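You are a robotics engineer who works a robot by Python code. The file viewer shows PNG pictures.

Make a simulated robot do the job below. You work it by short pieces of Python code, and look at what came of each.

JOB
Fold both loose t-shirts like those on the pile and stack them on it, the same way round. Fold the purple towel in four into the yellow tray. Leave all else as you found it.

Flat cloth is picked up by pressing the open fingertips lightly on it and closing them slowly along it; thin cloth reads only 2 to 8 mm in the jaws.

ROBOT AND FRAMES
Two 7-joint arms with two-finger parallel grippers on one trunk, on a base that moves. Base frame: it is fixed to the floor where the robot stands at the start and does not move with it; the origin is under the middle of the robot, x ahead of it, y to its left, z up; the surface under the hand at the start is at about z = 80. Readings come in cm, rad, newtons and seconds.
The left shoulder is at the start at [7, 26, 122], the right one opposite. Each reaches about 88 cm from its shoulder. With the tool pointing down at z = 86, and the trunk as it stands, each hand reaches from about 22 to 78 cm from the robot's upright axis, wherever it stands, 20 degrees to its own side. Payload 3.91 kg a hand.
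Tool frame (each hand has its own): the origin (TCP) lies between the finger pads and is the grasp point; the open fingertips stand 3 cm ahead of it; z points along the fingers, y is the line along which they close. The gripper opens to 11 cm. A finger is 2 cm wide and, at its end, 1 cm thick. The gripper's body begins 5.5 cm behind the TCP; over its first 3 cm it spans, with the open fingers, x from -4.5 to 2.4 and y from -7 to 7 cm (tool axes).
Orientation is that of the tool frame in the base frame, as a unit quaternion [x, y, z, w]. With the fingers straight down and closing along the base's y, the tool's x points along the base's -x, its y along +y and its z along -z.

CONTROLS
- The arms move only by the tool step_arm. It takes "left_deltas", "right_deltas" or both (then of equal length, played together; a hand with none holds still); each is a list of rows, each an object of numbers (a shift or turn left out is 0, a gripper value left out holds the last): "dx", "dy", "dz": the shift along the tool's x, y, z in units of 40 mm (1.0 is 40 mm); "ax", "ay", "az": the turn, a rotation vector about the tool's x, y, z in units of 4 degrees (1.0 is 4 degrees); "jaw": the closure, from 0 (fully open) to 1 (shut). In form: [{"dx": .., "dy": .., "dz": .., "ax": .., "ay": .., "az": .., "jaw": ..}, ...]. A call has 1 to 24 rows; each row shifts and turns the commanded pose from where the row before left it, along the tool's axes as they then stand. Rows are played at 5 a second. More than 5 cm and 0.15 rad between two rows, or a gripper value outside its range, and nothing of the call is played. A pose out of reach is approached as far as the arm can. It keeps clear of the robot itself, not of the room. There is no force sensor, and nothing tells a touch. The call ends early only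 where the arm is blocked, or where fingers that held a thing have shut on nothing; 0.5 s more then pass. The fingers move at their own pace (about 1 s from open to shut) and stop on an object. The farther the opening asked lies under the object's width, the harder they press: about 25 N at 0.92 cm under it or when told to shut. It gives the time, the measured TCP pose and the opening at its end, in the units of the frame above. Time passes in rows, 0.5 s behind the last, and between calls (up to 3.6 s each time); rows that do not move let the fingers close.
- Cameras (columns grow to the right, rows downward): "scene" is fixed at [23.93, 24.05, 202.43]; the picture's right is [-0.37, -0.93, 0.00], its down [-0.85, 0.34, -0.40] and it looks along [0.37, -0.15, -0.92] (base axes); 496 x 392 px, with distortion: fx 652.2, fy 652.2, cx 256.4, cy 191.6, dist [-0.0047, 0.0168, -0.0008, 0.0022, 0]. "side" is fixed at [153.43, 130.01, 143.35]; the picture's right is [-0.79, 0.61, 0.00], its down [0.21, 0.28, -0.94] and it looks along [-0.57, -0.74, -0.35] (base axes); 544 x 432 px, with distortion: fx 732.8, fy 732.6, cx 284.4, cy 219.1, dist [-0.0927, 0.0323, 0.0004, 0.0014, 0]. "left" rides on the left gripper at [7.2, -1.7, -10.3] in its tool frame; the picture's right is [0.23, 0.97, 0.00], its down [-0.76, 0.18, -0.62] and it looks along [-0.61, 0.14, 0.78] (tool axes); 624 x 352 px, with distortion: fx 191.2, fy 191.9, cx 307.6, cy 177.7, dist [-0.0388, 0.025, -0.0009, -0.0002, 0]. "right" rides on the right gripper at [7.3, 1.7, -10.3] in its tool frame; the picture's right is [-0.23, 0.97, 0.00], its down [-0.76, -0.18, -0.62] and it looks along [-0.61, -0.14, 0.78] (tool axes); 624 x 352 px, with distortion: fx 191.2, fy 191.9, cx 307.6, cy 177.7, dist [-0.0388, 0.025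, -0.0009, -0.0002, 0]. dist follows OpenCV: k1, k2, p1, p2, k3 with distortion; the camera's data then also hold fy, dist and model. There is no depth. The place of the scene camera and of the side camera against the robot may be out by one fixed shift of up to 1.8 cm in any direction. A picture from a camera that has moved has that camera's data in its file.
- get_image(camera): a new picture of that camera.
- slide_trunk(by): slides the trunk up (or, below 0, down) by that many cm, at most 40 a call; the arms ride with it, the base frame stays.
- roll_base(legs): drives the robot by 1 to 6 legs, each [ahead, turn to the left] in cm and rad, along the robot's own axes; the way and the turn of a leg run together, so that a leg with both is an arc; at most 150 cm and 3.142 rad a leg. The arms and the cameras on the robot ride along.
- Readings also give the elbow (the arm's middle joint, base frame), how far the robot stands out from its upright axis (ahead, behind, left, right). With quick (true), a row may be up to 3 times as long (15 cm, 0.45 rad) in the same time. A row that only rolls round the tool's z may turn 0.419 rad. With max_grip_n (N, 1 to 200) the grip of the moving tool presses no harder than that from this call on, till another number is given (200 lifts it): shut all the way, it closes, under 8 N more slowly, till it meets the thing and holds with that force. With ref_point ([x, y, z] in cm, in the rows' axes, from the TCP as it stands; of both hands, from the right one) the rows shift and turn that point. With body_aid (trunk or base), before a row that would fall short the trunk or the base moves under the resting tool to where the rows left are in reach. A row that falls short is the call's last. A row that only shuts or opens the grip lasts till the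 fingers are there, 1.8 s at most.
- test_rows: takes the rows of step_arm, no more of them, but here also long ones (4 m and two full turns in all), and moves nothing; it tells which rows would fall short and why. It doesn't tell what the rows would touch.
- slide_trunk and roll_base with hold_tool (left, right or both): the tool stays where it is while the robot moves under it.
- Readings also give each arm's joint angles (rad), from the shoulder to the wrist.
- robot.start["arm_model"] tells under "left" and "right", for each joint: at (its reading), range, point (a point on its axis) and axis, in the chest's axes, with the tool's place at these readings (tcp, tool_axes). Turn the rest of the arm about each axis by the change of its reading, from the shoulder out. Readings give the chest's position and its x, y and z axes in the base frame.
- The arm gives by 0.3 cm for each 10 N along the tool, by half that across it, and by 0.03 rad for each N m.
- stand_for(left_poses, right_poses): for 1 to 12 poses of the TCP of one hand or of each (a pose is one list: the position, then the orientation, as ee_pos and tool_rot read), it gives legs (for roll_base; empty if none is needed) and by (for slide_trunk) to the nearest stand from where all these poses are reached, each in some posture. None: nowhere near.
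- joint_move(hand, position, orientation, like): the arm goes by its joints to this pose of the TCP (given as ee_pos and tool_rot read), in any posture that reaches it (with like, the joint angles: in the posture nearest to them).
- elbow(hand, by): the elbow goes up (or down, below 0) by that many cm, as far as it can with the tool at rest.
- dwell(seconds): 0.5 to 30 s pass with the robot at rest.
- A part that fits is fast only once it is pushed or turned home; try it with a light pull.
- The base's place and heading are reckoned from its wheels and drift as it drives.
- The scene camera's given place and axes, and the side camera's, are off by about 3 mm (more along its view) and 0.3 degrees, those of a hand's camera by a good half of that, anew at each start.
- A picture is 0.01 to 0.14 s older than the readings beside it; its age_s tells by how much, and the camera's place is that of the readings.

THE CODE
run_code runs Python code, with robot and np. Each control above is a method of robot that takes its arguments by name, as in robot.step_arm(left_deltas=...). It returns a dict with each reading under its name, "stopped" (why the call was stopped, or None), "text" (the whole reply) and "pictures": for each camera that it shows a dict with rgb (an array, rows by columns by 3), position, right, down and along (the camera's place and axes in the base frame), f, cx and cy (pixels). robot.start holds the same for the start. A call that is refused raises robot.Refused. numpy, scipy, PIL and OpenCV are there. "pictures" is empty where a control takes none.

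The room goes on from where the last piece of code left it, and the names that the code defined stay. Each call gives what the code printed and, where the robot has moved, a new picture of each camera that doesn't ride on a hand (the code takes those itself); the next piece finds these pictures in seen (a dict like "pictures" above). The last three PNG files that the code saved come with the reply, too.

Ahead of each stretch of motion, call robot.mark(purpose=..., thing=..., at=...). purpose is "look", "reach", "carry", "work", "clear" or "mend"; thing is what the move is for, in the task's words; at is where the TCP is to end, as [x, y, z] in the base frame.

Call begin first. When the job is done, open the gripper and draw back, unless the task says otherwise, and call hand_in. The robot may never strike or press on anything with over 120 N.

Request:
begin()

```text
The code runs in /workdir/runs/start0.
t: 0.0
left_ee_pos: [45.76, 33.41, 104.69]
left_tool_rot: [0.0, 1.0, 0.0, 0.0]
left_gripper_width: 11.0
left_joint angles: [2.138, 0.822, -2.075, 2.082, -1.323, 0.291, 2.772]
left_elbow: [31.21, 51.9, 135.7]
right_ee_pos: [37.6, -8.98, 98.34]
right_tool_rot: [0.0, 1.0, 0.001, 0.0]
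right_gripper_width: 11.0
right_joint angles: [2.145, 0.072, -2.208, 2.265, -0.778, 0.115, -2.662]
right_elbow: [39.8, -26.2, 141.1]
trunk travel left (down, up): [-73.0, 21.0]
robot x, y, heading: [0.26, 0.22, 0.001]
stands out: [51.0, 28.0, 60.0, 34.0]
chest position: [0.02, 0.01, 122.03]
chest axes: [[1.0, 0.0, -0.0002], [0.0, 1.0, -0.0001], [0.0002, 0.0001, 1.0]]
at 0 s; pictures: scene, side
```

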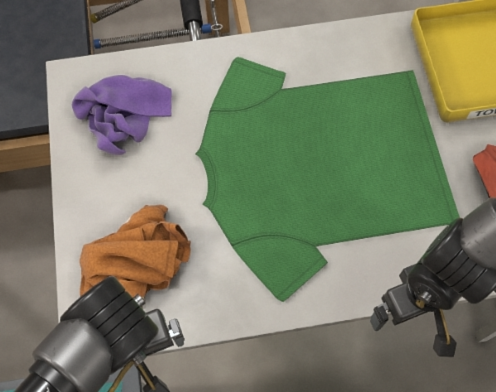

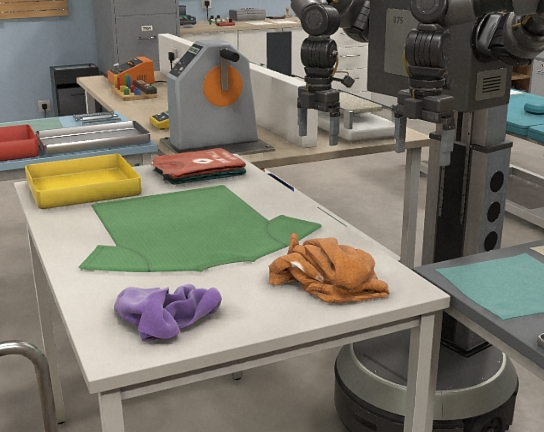

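```python
import cv2, os, json
from PIL import Image
print(robot.start.keys())
print(robot.start['arm_model'])
P={}
for c in ['scene','side','left','right']:
    r=robot.get_image(camera=c)
    p=r['pictures'][c]
    P[c]=p
    print(c,{k:(v if k!='rgb' else v.shape) for k,v in p.items()})
def save(name,img,s=1):
    im=Image.fromarray(img)
    if s!=1: im=im.resize((int(im.width*s),int(im.height*s)),Image.LANCZOS)
    im.save(name)
save('scene.png',P['scene']['rgb'],3)
save('side.png',P['side']['rgb'],3)
save('hands.png',np.vstack([P['left']['rgb'],P['right']['rgb']]),2)
```

```text
dict_keys(['stopped', 'text', 't', 'left_ee_pos', 'left_tool_rot', 'left_gripper_width', 'left_joint angles', 'left_elbow', 'right_ee_pos', 'right_tool_rot', 'right_gripper_width', 'right_joint angles', 'right_elbow', 'trunk travel left (down, up)', 'robot x, y, heading', 'stands out', 'chest position', 'chest axes', 'pictures', 'arm_model'])
{'left': {'at': [2.13838, 0.82222, -2.07589, 2.08235, -1.32331, 0.29182, 2.77071], 'range': [[-1.15192, 2.96706], [-0.40143, 2.56563], [-2.56563, 2.56563], [0.03491, 2.51327], [-1.46608, 1.46608], [-2.00713, 2.00713], [-3.00197, 3.00197]], 'point': [[6.98, 18.76, 0.01], [6.98, 26.0, 0.01], [13.49, 34.32, 4.17], [31.18, 51.87, 13.67], [43.63, 32.58, 9.12], [45.71, 33.38, 1.7], [45.72, 33.38, -3.8]], 'axis': [[0.0, -1.0, -0.0001], [-0.5378, -0.0001, 0.8431], [-0.5738, -0.7326, -0.3661], [0.1717, 0.3295, -0.9284], [-0.8924, -0.3473, -0.2883], [-0.3626, 0.9319, -0.0002], [-0.0006, 0.0, 1.0]], 'slides': [False, False, False, False, False, False, False], 'tcp': [45.72, 33.38, -17.3], 'tool_axes': [[-1.0, -0.0002, -0.0006], [-0.0002, 1.0, 0.0], [0.0006, 0.0, -1.0]]}, 'right': {'at': [2.14536, 0.07138, -2.20802, 2.26491, -0.77789, 0.11589, -2.66215], 'range':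 [[-1.15192, 2.96706], [-0.40143, 2.56563], [-2.56563, 2.56563], [0.03491, 2.51327], [-1.46608, 1.46608], [-2.00713, 2.00713], [-3.00197, 3.00197]], 'point': [[6.98, -18.79, 0.01], [6.98, -26.03, 0.01], [16.48, -26.84, 6.16], [39.81, -26.24, 19.07], [36.74, -9.46, 3.03], [37.55, -9.04, -4.67], [37.55, -9.03, -10.17]], 'axis': [[0.0, -1.0, -0.0001], [0.5436, 0.0001, -0.8394], [0.8372, -0.0713, 0.5422], [-0.4013, 0.5934, 0.6977], [0.8812, 0.458, 0.1173], [-0.4613, 0.8872, 0.0012], [0.0009, 0.0018, -1.0]], 'slides': [False, False, False, False, False, False, False], 'tcp': [37.56, -9.0, -23.67], 'tool_axes': [[-1.0, -0.0001, -0.0009], [-0.0001, 1.0, 0.0018], [0.0009, 0.0018, -1.0]]}}
scene {'position': array([ 23.93,  24.05, 202.43]), 'right': array([-0.3667, -0.9303,  0.    ]), 'down': array([-0.8538,  0.3365, -0.3972]), 'along': array([ 0.3695, -0.1456, -0.9177]), 'f': 652.2, 'cx': 256.4, 'cy': 191.6, 'fy': 652.2, 'dist': array([-0.0047,  0.0168, -0.0008,  0.0022,  0.    ]), 'model': 'radial', 'age_s': 0.076, 'rgb': (392, 496, 3)}
side {'position': array([153.43, 130.01, 143.35]), 'right': array([-0.7947,  0.607 ,  0.    ]), 'down': array([ 0.2139,  0.2801, -0.9358]), 'along': array([-0.568 , -0.7437, -0.3525]), 'f': 732.8, 'cx': 284.4, 'cy': 219.1, 'fy': 732.6, 'dist': array([-0.0927,  0.0323,  0.0004,  0.0014,  0.    ]), 'model': 'radial', 'age_s': 0.121, 'rgb': (432, 544, 3)}
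left {'position': array([ 38.52,  31.71, 114.99]), 'right': array([-2.265e-01,  9.740e-01,  2.000e-04]), 'down': array([0.7624, 0.1772, 0.6223]), 'along': array([ 0.6062,  0.1411, -0.7828]), 'f': 191.2, 'cx': 307.6, 'cy': 177.7, 'fy': 191.9, 'dist': array([-0.0388,  0.025 , -0.0009, -0.0002,  0.    ]), 'model': 'radial', 'age_s': 0.048, 'rgb': (352, 624, 3)}
right {'position': array([ 30.31,  -7.42, 108.69]), 'right': array([0.228 , 0.9737, 0.0014]), 'down': array([ 0.7618, -0.1793,  0.6226]), 'along': array([ 0.6064, -0.1409, -0.7825]), 'f': 191.2, 'cx': 307.6, 'cy': 177.7, 'fy': 191.9, 'dist': array([-0.0388,  0.025 , -0.0009, -0.0002,  0.    ]), 'model': 'radial', 'age_s': 0.048, 'rgb': (352, 624, 3)}
at 0 s; pictures: scene.png, side.png, hands.png
```

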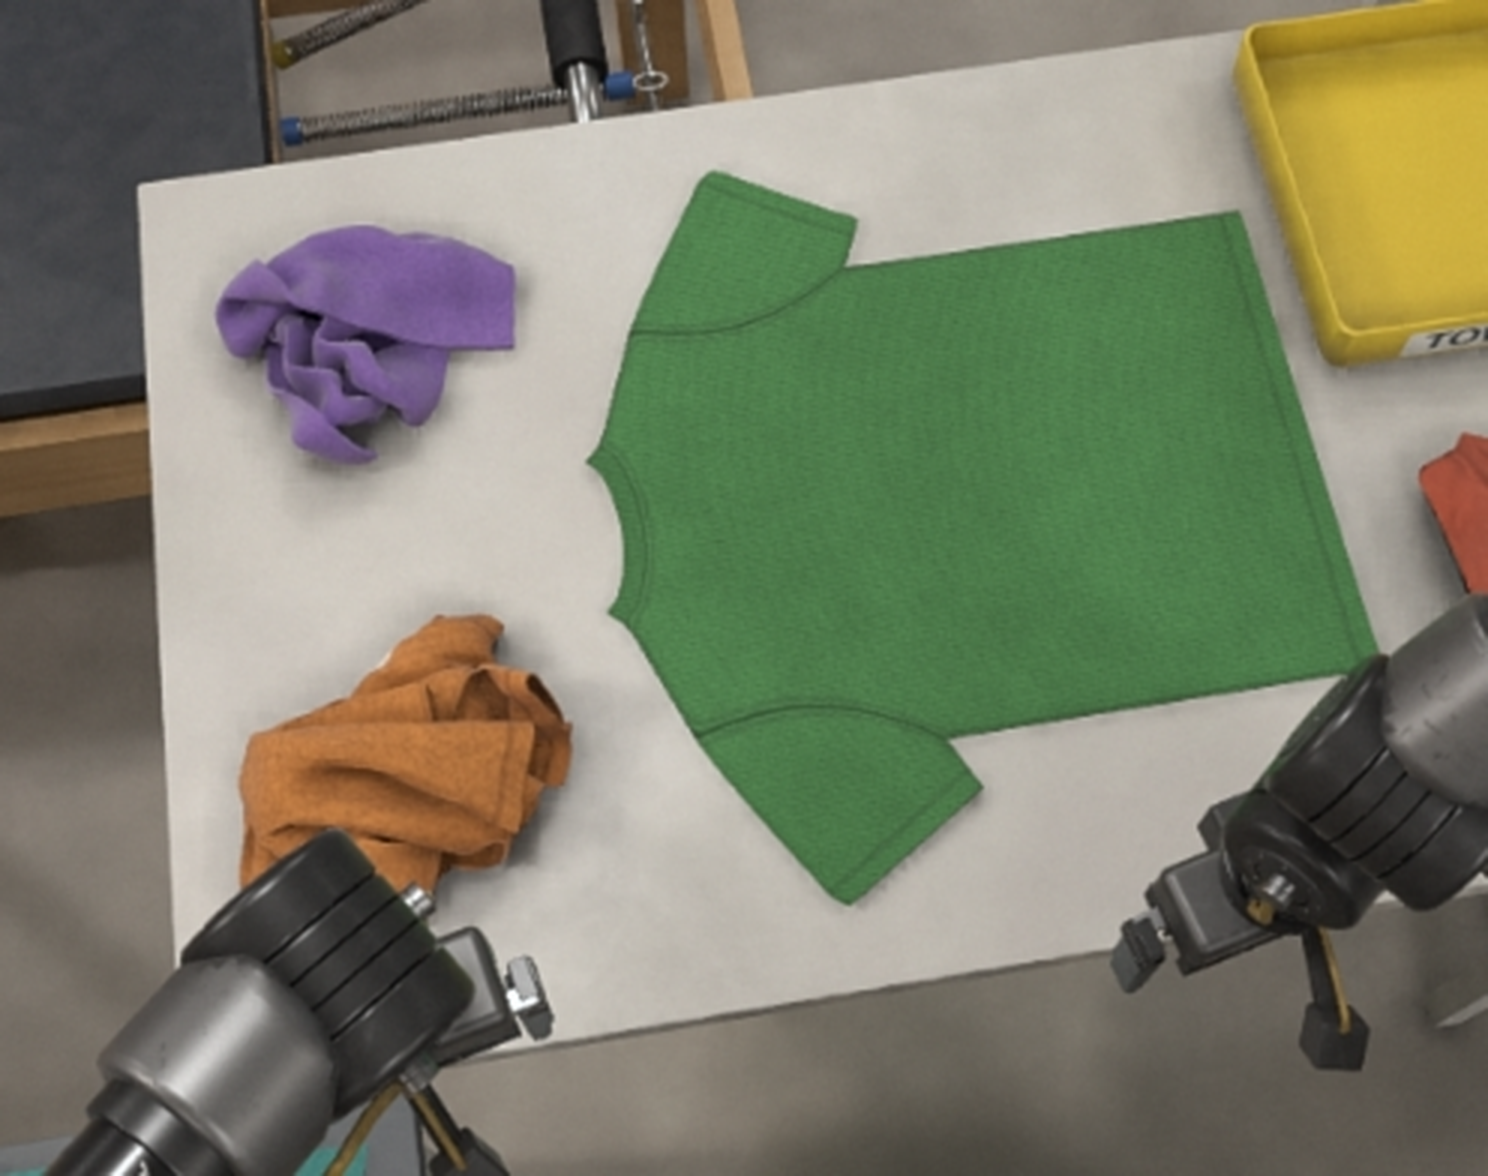

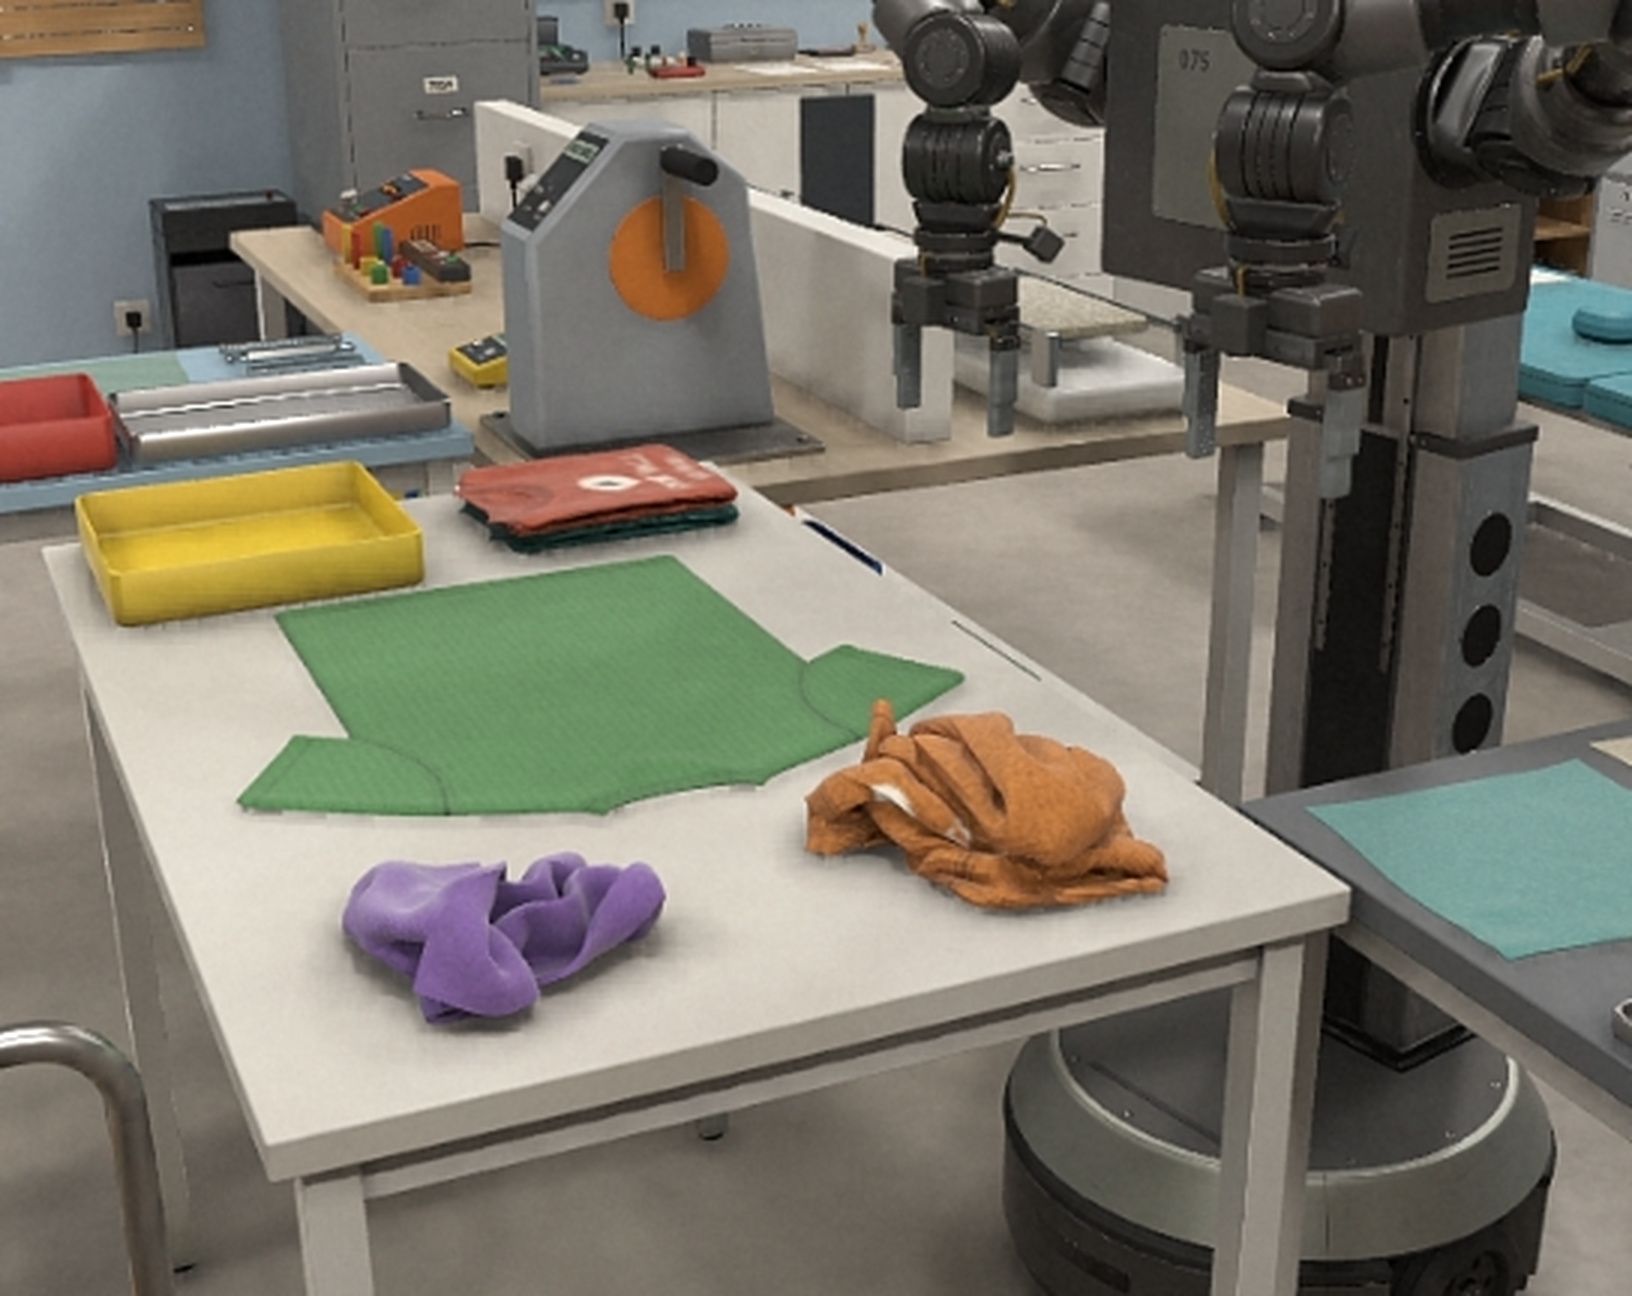

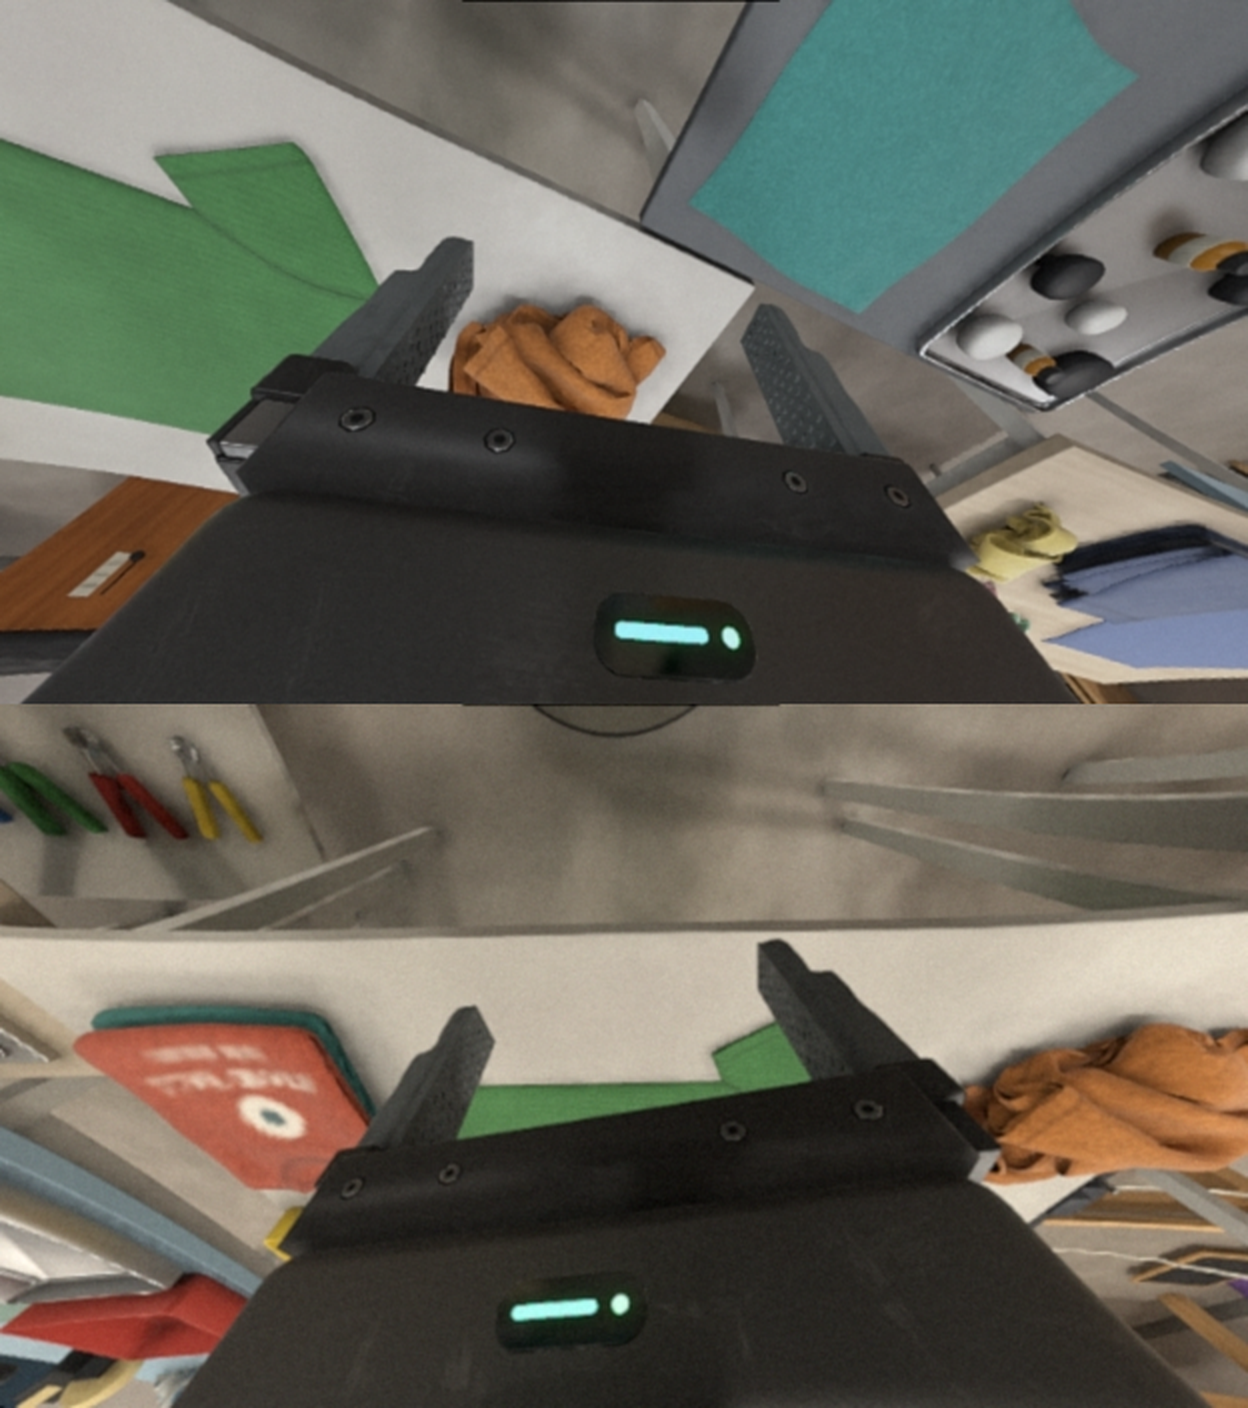

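```python
from scipy.spatial.transform import Rotation as Rot
def K(p): return np.array([[p['f'],0,p['cx']],[0,p.get('fy',p['f']),p['cy']],[0,0,1.]])
def camR(p):
    R=np.array([p['right'],p['down'],p['along']],float)
    u,s,vt=np.linalg.svd(R); return u@vt
def proj(p,X):
    X=np.atleast_2d(np.array(X,float))
    Xc=(X-p['position'])@camR(p).T
    x=Xc[:,0]/Xc[:,2]; y=Xc[:,1]/Xc[:,2]
    k1,k2,p1,p2,k3=p['dist']
    r2=x*x+y*y
    rad=1+k1*r2+k2*r2**2+k3*r2**3
    xd=x*rad+2*p1*x*y+p2*(r2+2*x*x); yd=y*rad+p1*(r2+2*y*y)+2*p2*x*y
    u=p['f']*xd+p['cx']; v=p.get('fy',p['f'])*yd+p['cy']
    bad=(Xc[:,2]<=0.1)|(r2>5)
    u[bad]=-1e4; v[bad]=-1e4
    return np.stack([u,v],1)
def ray(p,uv):
    uv=np.array(uv,float).reshape(-1,1,2)
    n=cv2.undistortPointsIter(uv,K(p),np.array(p['dist'],float),None,None,(cv2.TERM_CRITERIA_COUNT|cv2.TERM_CRITERIA_EPS,100,1e-9)).reshape(-1,2)
    d=np.c_[n,np.ones(len(n))]@camR(p)
    return d/np.linalg.norm(d,axis=1,keepdims=True)
def onz(p,uv,z=80.):
    d=ray(p,uv); t=(z-p['position'][2])/d[:,2]
    return p['position']+d*t[:,None]
def tri(obs):
    A=np.zeros((3,3));b=np.zeros(3)
    for p,uv in obs:
        d=ray(p,uv)[0]; M=np.eye(3)-np.outer(d,d); A+=M;b+=M@p['position']
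    X=np.linalg.solve(A,b)
    res=[np.linalg.norm(np.cross(X-p['position'],ray(p,uv)[0])) for p,uv in obs]
    return X,np.round(res,2)
def top(p,z=80.,xr=(20,125),yr=(-80,70),s=8,grid=10):
    # picture: up=+x, left=+y
    xs=np.arange(xr[1],xr[0],-1/s); ys=np.arange(yr[1],yr[0],-1/s)
    Y,X=np.meshgrid(ys,xs)
    uv=proj(p,np.c_[X.ravel(),Y.ravel(),np.full(X.size,z)])
    img=cv2.remap(p['rgb'],uv[:,0].reshape(X.shape).astype(np.float32),uv[:,1].reshape(X.shape).astype(np.float32),cv2.INTER_CUBIC)
    img=np.ascontiguousarray(img)
    if grid:
        ov=img.copy()
        for x in range(int(np.ceil(xr[0]/grid))*grid,int(xr[1])+1,grid):
            r=int(round((xr[1]-x)*s)); cv2.line(ov,(0,r),(img.shape[1],r),(0,255,255),1)
        for y in range(int(np.ceil(yr[0]/grid))*grid,int(yr[1])+1,grid):
            c=int(round((yr[1]-y)*s)); cv2.line(ov,(c,0),(c,img.shape[0]),(0,255,255),1)
        img=cv2.addWeighted(img,0.7,ov,0.3,0)
        for x in range(int(np.ceil(xr[0]/grid))*grid,int(xr[1])+1,grid):
            r=int(round((xr[1]-x)*s)); cv2.putText(img,str(x),(2,r-2),0,0.45,(255,0,0),1)
        for y in range(int(np.ceil(yr[0]/grid))*grid,int(yr[1])+1,grid):
            c=int(round((yr[1]-y)*s)); cv2.putText(img,str(y),(c+2,12),0,0.45,(255,0,0),1)
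    return img
np.set_printoptions(precision=2,suppress=True,linewidth=150)
S0=P['scene'];D0=P['side']
# correspondences (3x pictures)
pairs={'hem far':((1240,211),(276,616)),'sleeve far a':((711,171),(238,803)),'sleeve far b':((857,218),(293,736)),
'neck far':((587,461),(603,813)),'neck near':((609,612),(765,784)),'sleeve near a':((848,905),(964,678)),'sleeve near b':((983,788),(845,645)),'table corner':((138,185),(270,1146))}
f3=lambda uv:((np.array(uv)+0.5)/3-0.5)
for k,(a,b) in pairs.items():
    print(k,tri([(S0,f3(a)),(D0,f3(b))]),onz(S0,f3(a)),onz(D0,f3(b)))
save('t_scene.png',top(S0)); save('t_side.png',top(D0)); save('t_right.png',top(P['right']))
```

```text
hem far (array([ 86.88, -37.57,  81.82]), array([0.04, 0.04])) [[ 87.86 -38.52  80.  ]] [[ 84.91 -42.43  80.  ]]
sleeve far a (array([104.52,  -3.02,  81.76]), array([0.11, 0.11])) [[105.58  -3.35  80.  ]] [[103.14  -7.02  80.  ]]
sleeve far b (array([ 96.7 , -11.45,  81.92]), array([0.14, 0.14])) [[ 97.72 -11.92  80.  ]] [[ 94.95 -16.11  80.  ]]
neck far (array([85.35, 13.38, 81.72]), array([0.17, 0.17])) [[86.07 13.34 80.  ]] [[83.5   9.89 80.  ]]
neck near (array([74.01, 15.87, 81.75]), array([0., 0.])) [[74.74 15.75 80.  ]] [[71.75 12.63 80.  ]]
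sleeve near a (array([49.88,  8.57, 81.67]), array([0.05, 0.05])) [[50.2   8.39 80.  ]] [[47.08  5.21 80.  ]]
sleeve near b (array([53.53, -2.19, 82.12]), array([0.12, 0.12])) [[54.14 -2.74 80.  ]] [[50.04 -6.61 80.  ]]
table corner (array([119.47,  36.77,  81.09]), array([0.15, 0.15])) [[120.17  36.96  80.  ]] [[118.94  34.94  80.  ]]
at 0 s; pictures: t_scene.png, t_side.png, t_right.png
```

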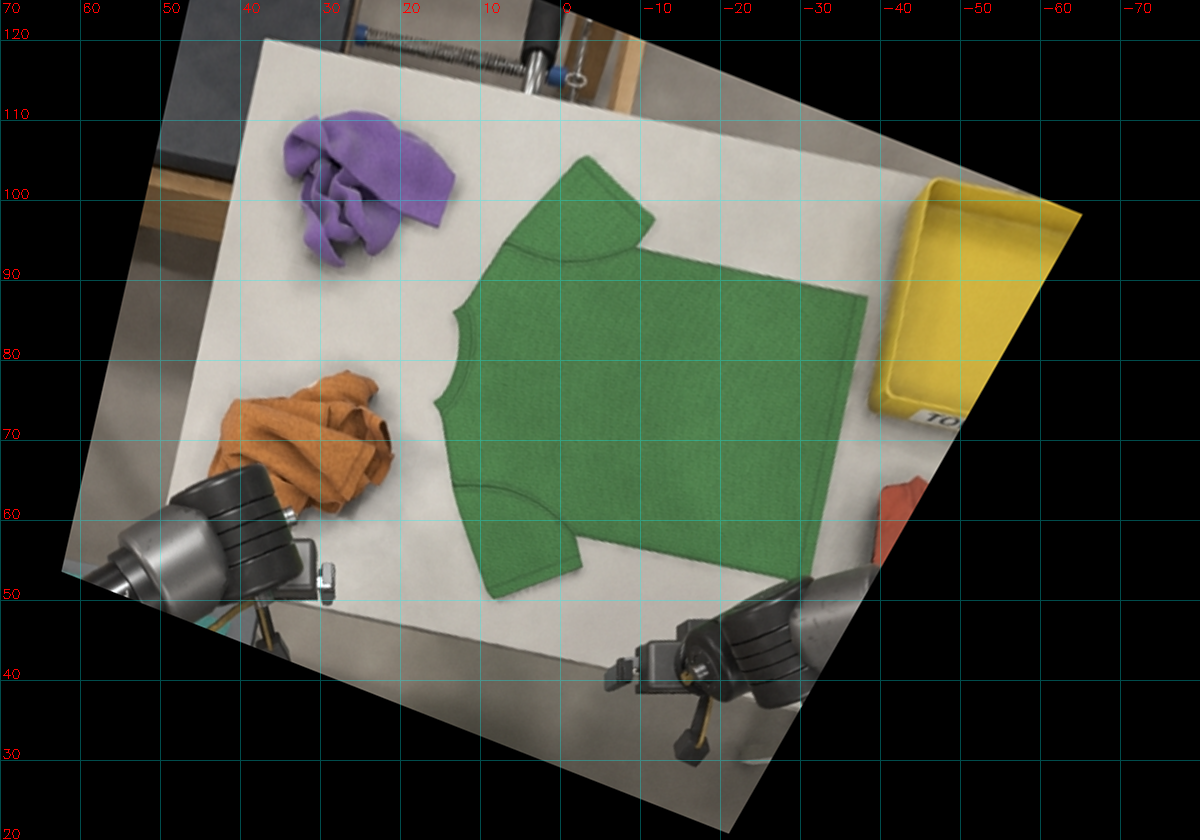

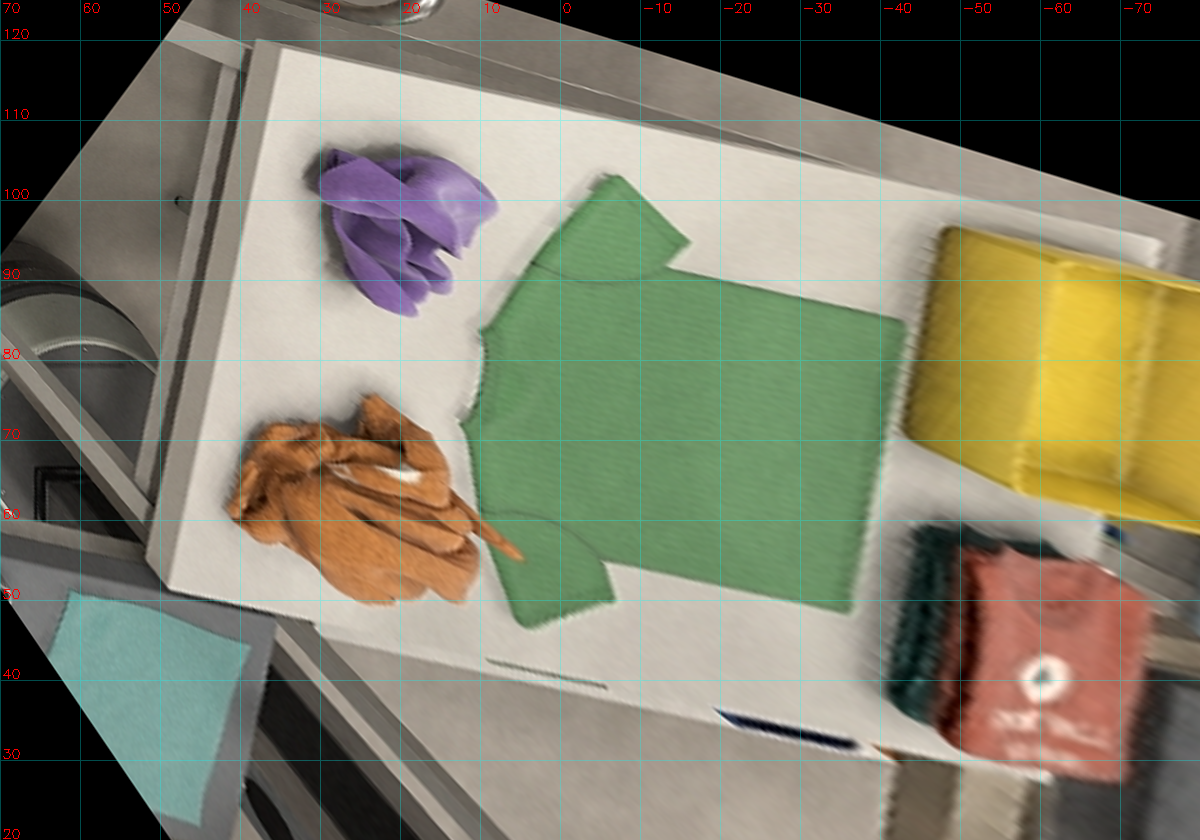

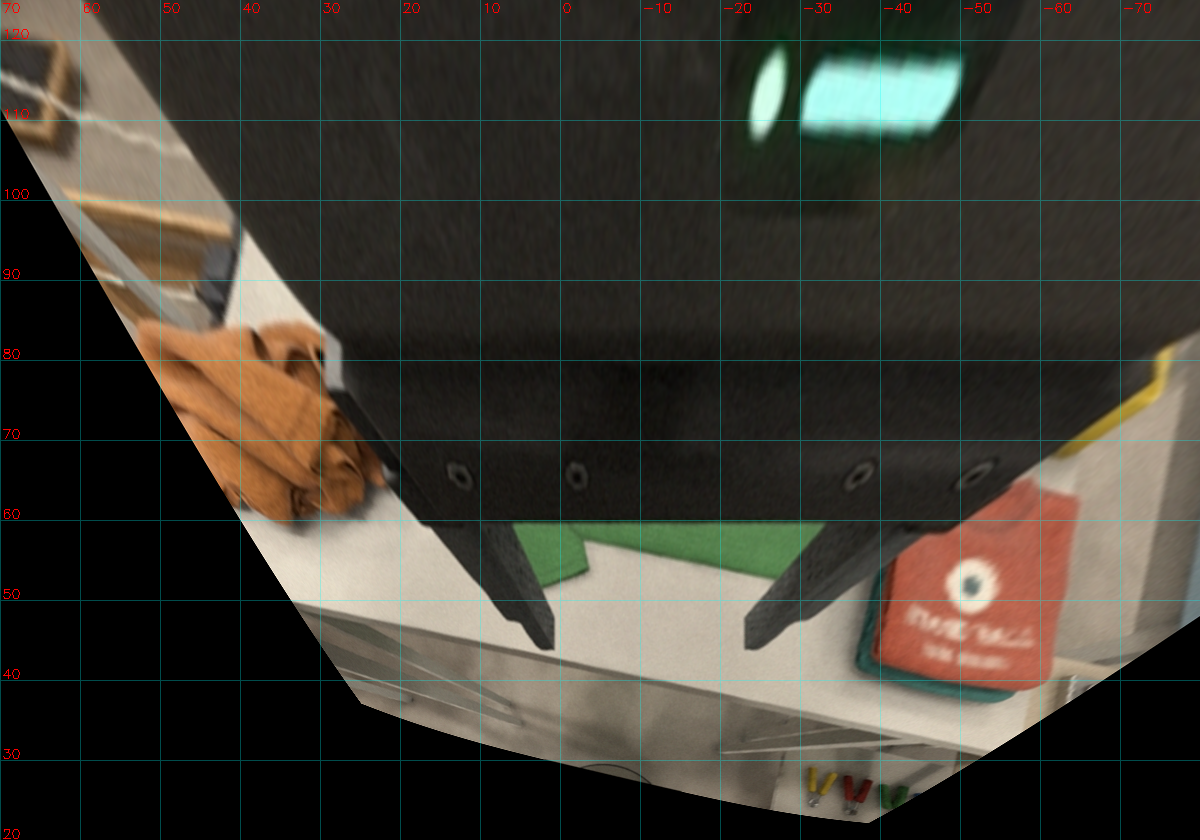

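```python
def crop(p,x0,y0,x1,y1,s=6,pts=None,grid=10):
    img=p['rgb'] if isinstance(p,dict) else p
    im=cv2.resize(img[y0:y1,x0:x1],None,fx=s,fy=s,interpolation=cv2.INTER_CUBIC)
    im=np.ascontiguousarray(im)
    if grid:
        for x in range((x0//grid+1)*grid,x1,grid):
            c=int((x-x0+0.5)*s); cv2.line(im,(c,0),(c,6),(255,0,0),1)
            if x%(2*grid)==0: cv2.putText(im,str(x),(c-12,18),0,0.4,(255,0,0),1)
        for y in range((y0//grid+1)*grid,y1,grid):
            c=int((y-y0+0.5)*s); cv2.line(im,(0,c),(6,c),(255,0,0),1)
            if y%(2*grid)==0: cv2.putText(im,str(y),(8,c+4),0,0.4,(255,0,0),1)
    if pts is not None:
        for u,v in pts:
            cv2.drawMarker(im,(int((u-x0+0.5)*s),int((v-y0+0.5)*s)),(0,255,255),cv2.MARKER_CROSS,10,1)
    return im
def avg(cam,n=6):
    ps=[robot.get_image(camera=cam)['pictures'][cam] for _ in range(n)]
    p=dict(ps[-1]); p['rgb']=np.mean([q['rgb'].astype(float) for q in ps],0).round().astype(np.uint8); return p
S0=avg('scene');D0=avg('side');L0=avg('left');R0=avg('right')
st=robot.start
tips=[]
for h in ['left','right']:
    c=np.array(st[h+'_ee_pos'])
    for sy in (-1,1):
        for dx in (-1,1):
            for dy in (5.5,6.5):
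                tips.append(c+[dx,sy*dy,-3])
save('a.png',crop(D0,280,70,470,180,7,proj(D0,tips)))
save('b.png',crop(D0,135,130,305,210,8))
save('c.png',crop(R0,20,120,220,280,6))
```

```text
at 0 s; pictures: a.png, b.png, c.png
```

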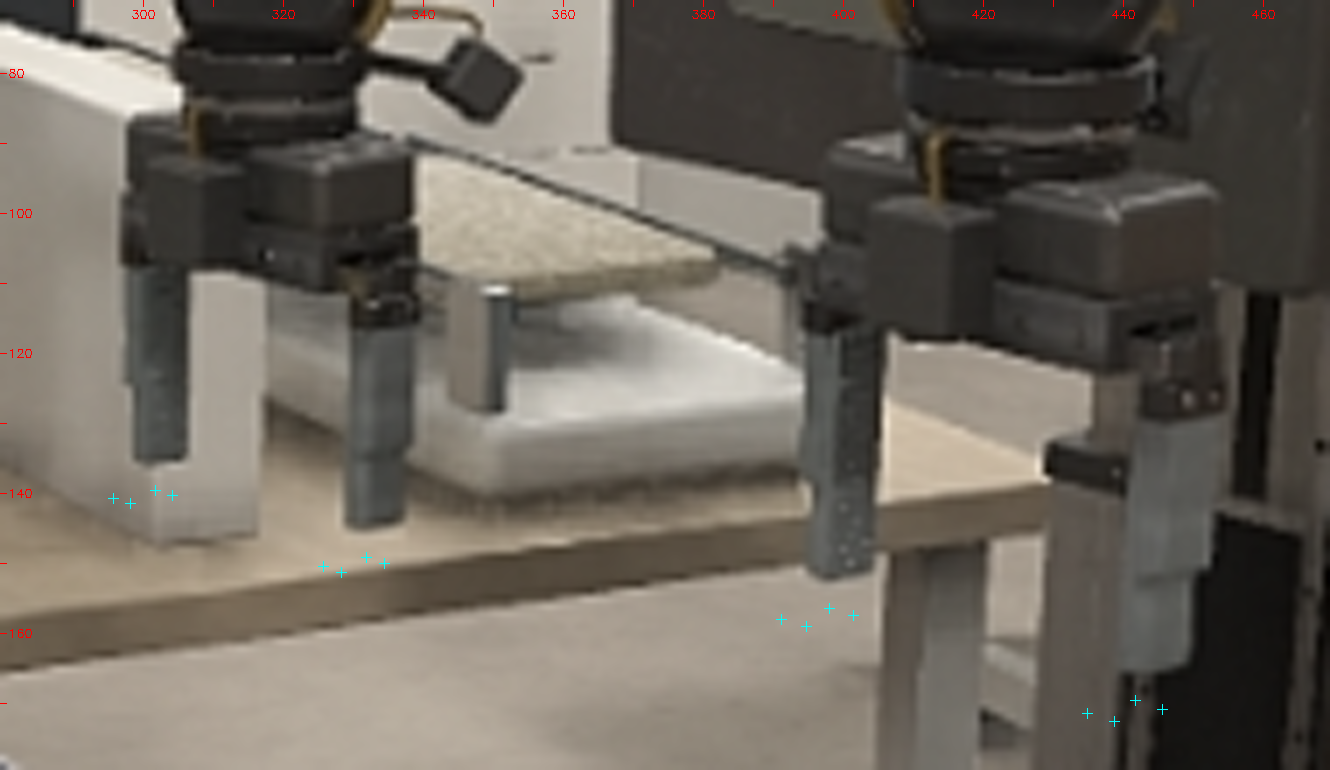

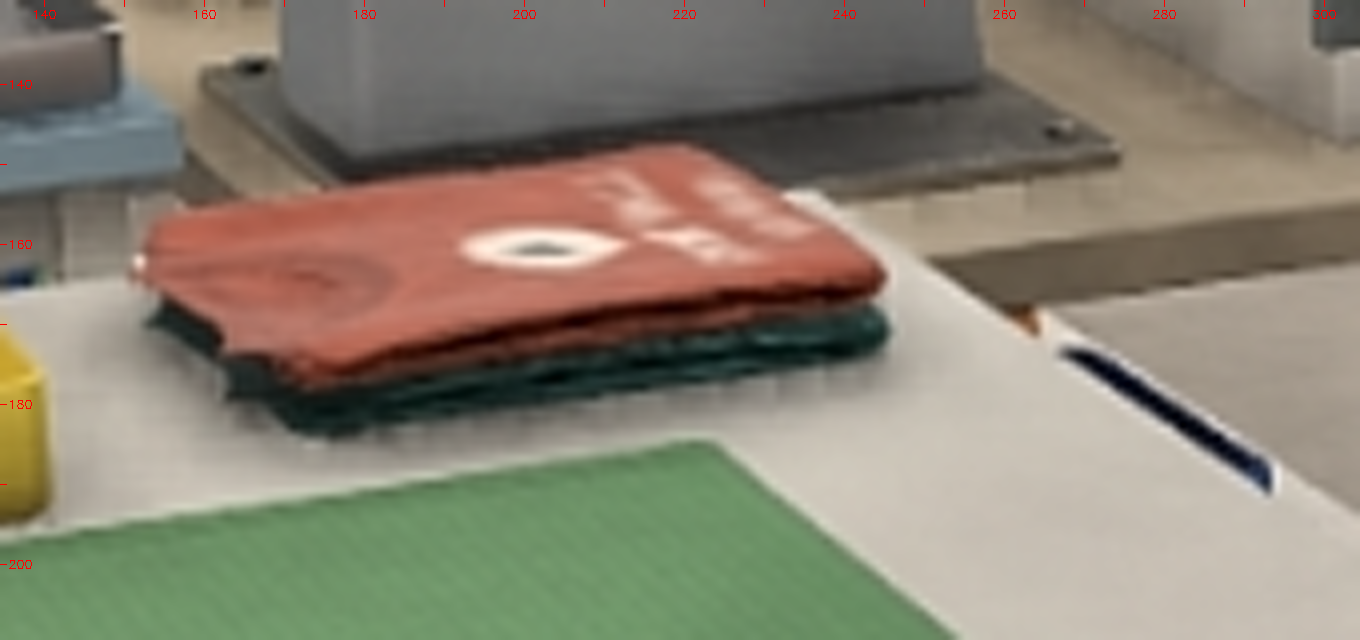

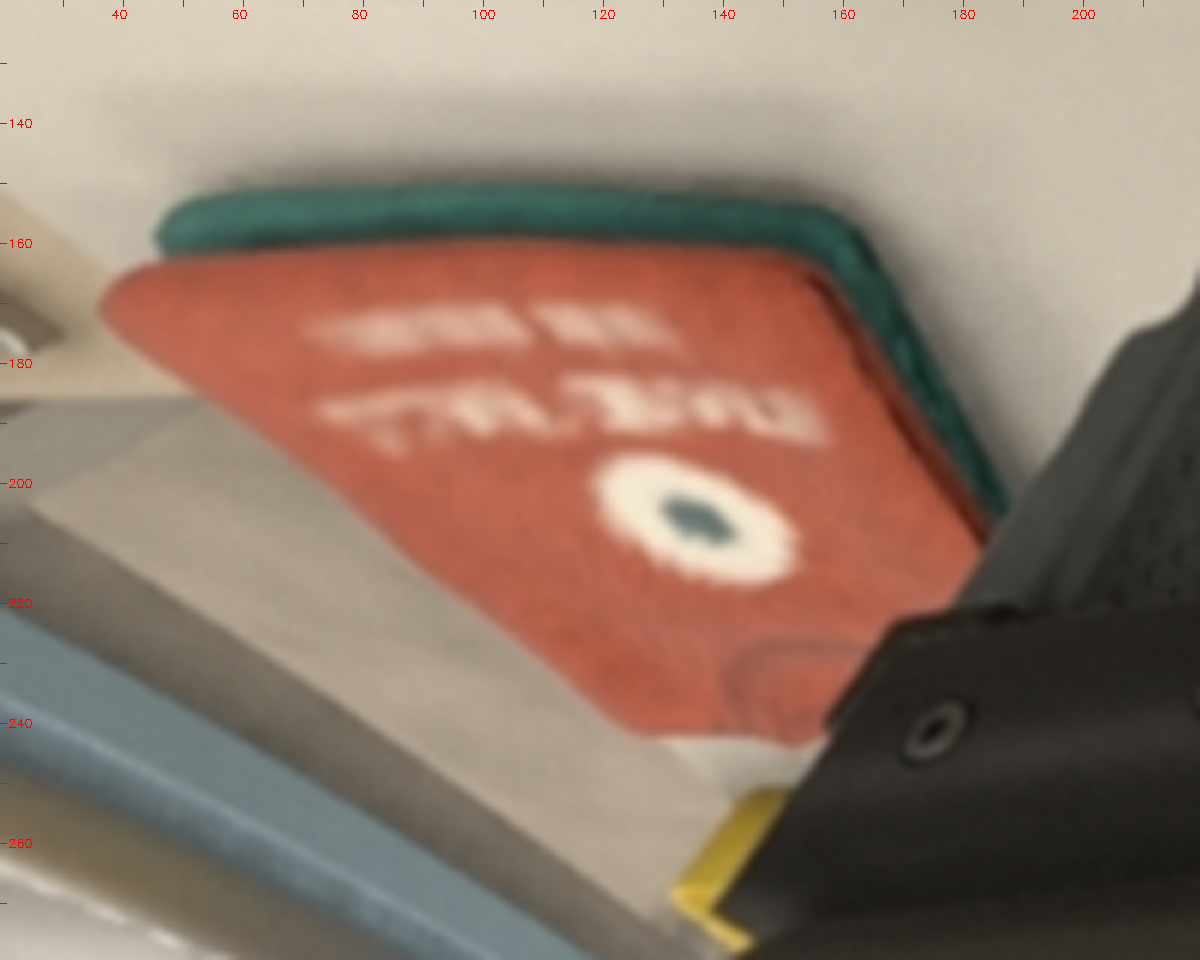

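```python
save('a.png',np.hstack([crop(S0,140,290,210,370,8,proj(S0,tips)),crop(S0,355,280,425,360,8,proj(S0,tips))]))
save('b.png',crop(L0,60,50,400,230,4,proj(L0,tips)))
save('c.png',crop(R0,200,100,440,230,5,proj(R0,tips)))
```

```text
at 0 s; pictures: a.png, b.png, c.png
```

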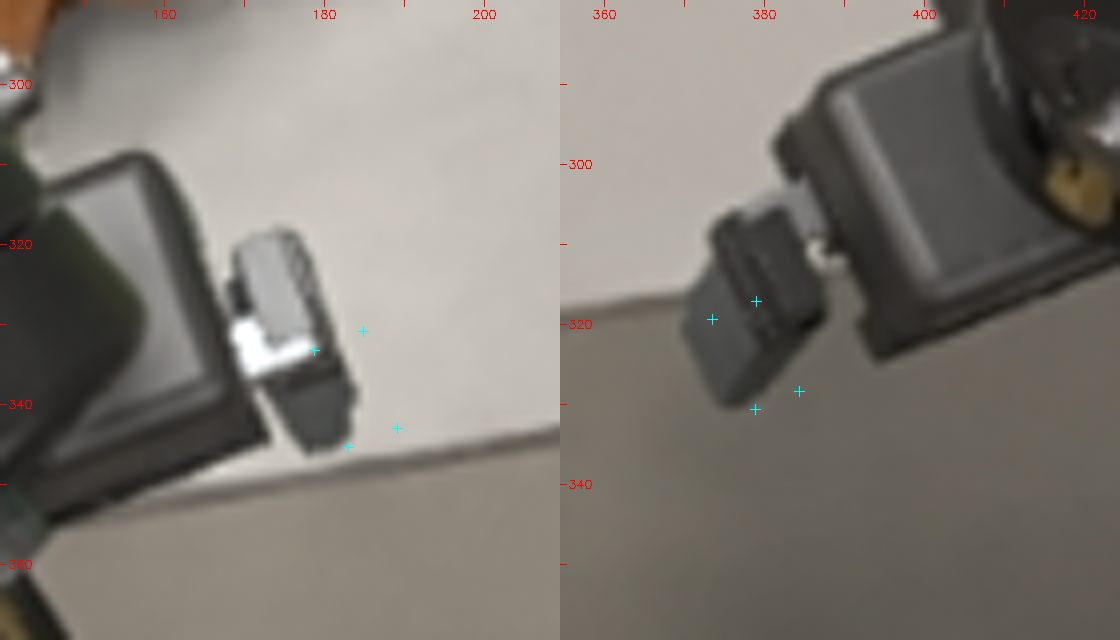

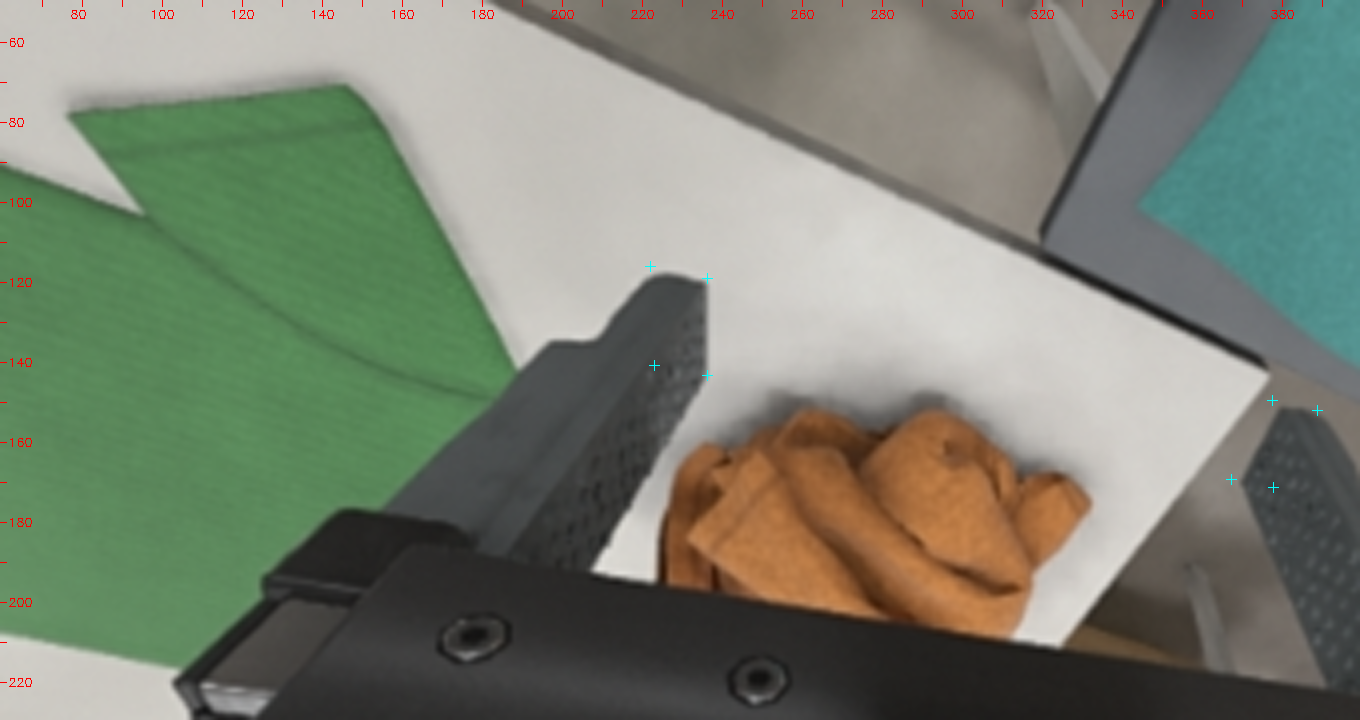

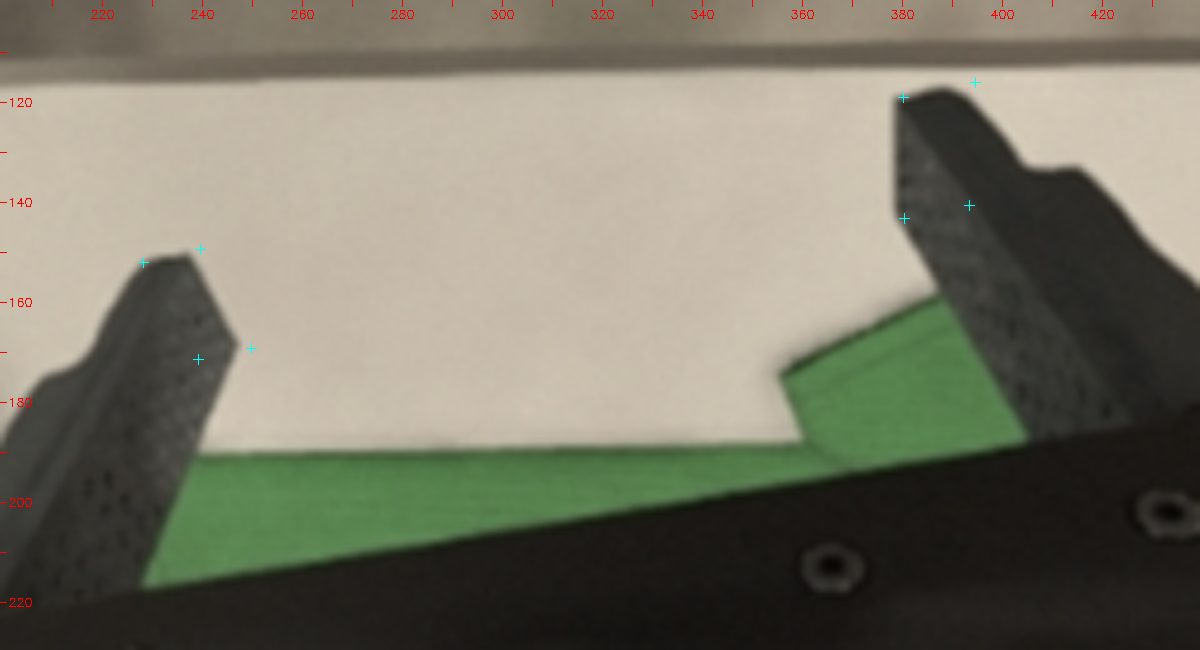

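```python
from scipy.optimize import least_squares
cams={'S':S0,'D':D0,'L':L0,'R':R0}
fixed=[]
cl=np.array(st['left_ee_pos']);cr=np.array(st['right_ee_pos'])
for X,off in [(cr+[0,-6,-3],(2.4,-5.3)),(cr+[0,6,-3],(3.0,-5.6)),(cl+[0,-6,-3],(3.3,-6.1)),(cl+[0,6,-3],(3.9,-5.9))]:
    fixed.append(('D',X,proj(D0,X)[0]+off))
for X,off in [(cl+[-1,-6,-3],(-5.3,1.1)),(cr+[0,6.5,-3],(-3.4,0.3))]:
    fixed.append(('S',X,proj(S0,X)[0]+off))
for X,off in [(cl+[-1,-5.5,-3],(0,1.0)),(cl+[1,-5.5,-3],(0,0.5)),(cl+[-1,5.5,-3],(2,1.7)),(cl+[1,5.5,-3],(2.3,1))]:
    fixed.append(('L',X,proj(L0,X)[0]+off))
for X,off in [(cr+[-1,5.5,-3],(-1.5,0.2)),(cr+[1,5.5,-3],(-1.6,-0.6)),(cr+[-1,-5.5,-3],(-1.8,0.7)),(cr+[1,-5.5,-3],(-2.4,-0.6))]:
    fixed.append(('R',X,proj(R0,X)[0]+off))
free={k:{'S':f3(a),'D':f3(b)} for k,(a,b) in pairs.items()}
free['sleeve near b'].update(L=(76.75,78.25),R=(355.5,174.3))
free['sleeve near a'].update(L=(146.5,70.75))
free['armpit']={'S':f3((948,739)),'D':f3((803,661)),'L':(95.75,103.75),'R':(360.1,187.9)}
free['tc2']={'D':f3((1350,888)),'L':(377,143.5)}
free['logo']={'D':(202,160.5),'R':(135.7,206.2)}
names=list(free)
X0=np.array([tri([(cams[c],uv) for c,uv in free[k].items()])[0] for k in names])
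def adj(p,t,w):
    q=dict(p); R=Rot.from_rotvec(w).as_matrix()
    q['position']=p['position']+t
    for k in ('right','down','along'): q[k]=R@p[k]
    return q
def mk(v):
    out={}
    for i,c in enumerate('SDLR'):
        out[c]=adj(cams[c],v[3+6*i:6+6*i]+(v[:3] if c in 'SD' else 0),v[6+6*i:9+6*i])
    return out
def res(v):
    C=mk(v);r=[v[:3]/1.2]
    for i,c in enumerate('SDLR'):
        k=1 if c in 'SD' else 0.6
        r+= [v[3+6*i:6+6*i]/(0.25*k), v[6+6*i:9+6*i]/(0.004*k)]
    for c,X,uv in fixed: r.append((proj(C[c],X)[0]-uv)/0.7)
    Xs=v[27:].reshape(-1,3)
    for k,X in zip(names,Xs):
        for c,uv in free[k].items(): r.append((proj(C[c],X)[0]-np.array(uv))/0.7)
    return np.concatenate(r)
sol=least_squares(res,np.r_[np.zeros(27),X0.ravel()])
v=sol.x;print(v[:3]);print(v[3:27].reshape(4,6)*[1,1,1,57,57,57]);print(np.sqrt(np.mean(sol.fun**2)))
for k,X in zip(names,v[27:].reshape(-1,3)):print(k,X)
CAL=v[:27].copy()
def fix(p,cam):
    if cam=='scene': return adj(p,CAL[3:6]+CAL[:3],CAL[6:9])
    if cam=='side': return adj(p,CAL[9:12]+CAL[:3],CAL[12:15])
    i=15 if cam=='left' else 21
    ref=L0 if cam=='left' else R0
    M=camR(p).T@camR(ref)
    return adj(p,M@CAL[i:i+3],M@CAL[i+3:i+6])
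S=fix(S0,'scene');D=fix(D0,'side');Lc=fix(L0,'left');Rc=fix(R0,'right')
save('t_scene.png',top(S,80.3)); save('t_side.png',top(D,80.)); save('t_right.png',top(Rc,84.5,xr=(25,75),yr=(-70,-20),s=16,grid=5))
```

```text
[ 0.16 -0.55 -0.92]
[[-0.01 -0.04 -0.01 -0.09  0.07 -0.22]
 [ 0.02  0.01 -0.03  0.17 -0.07  0.08]
 [ 0.05 -0.07 -0.21 -0.    0.04 -0.02]
 [ 0.04  0.12 -0.03  0.04 -0.07  0.04]]
0.4842726319798258
hem far [ 87.05 -39.    80.  ]
sleeve far a [104.77  -4.19  80.09]
sleeve far b [ 96.92 -12.66  80.21]
neck far [85.55 12.38 80.12]
neck near [74.17 14.92 80.16]
sleeve near a [49.87  7.54 80.08]
sleeve near b [53.7  -3.31 80.29]
table corner [119.76  35.76  79.53]
armpit [57.72 -2.76 79.97]
tc2 [53.65 49.85 79.81]
logo [ 49.43 -46.37  83.18]
at 0 s; pictures: t_scene.png, t_side.png, t_right.png
```

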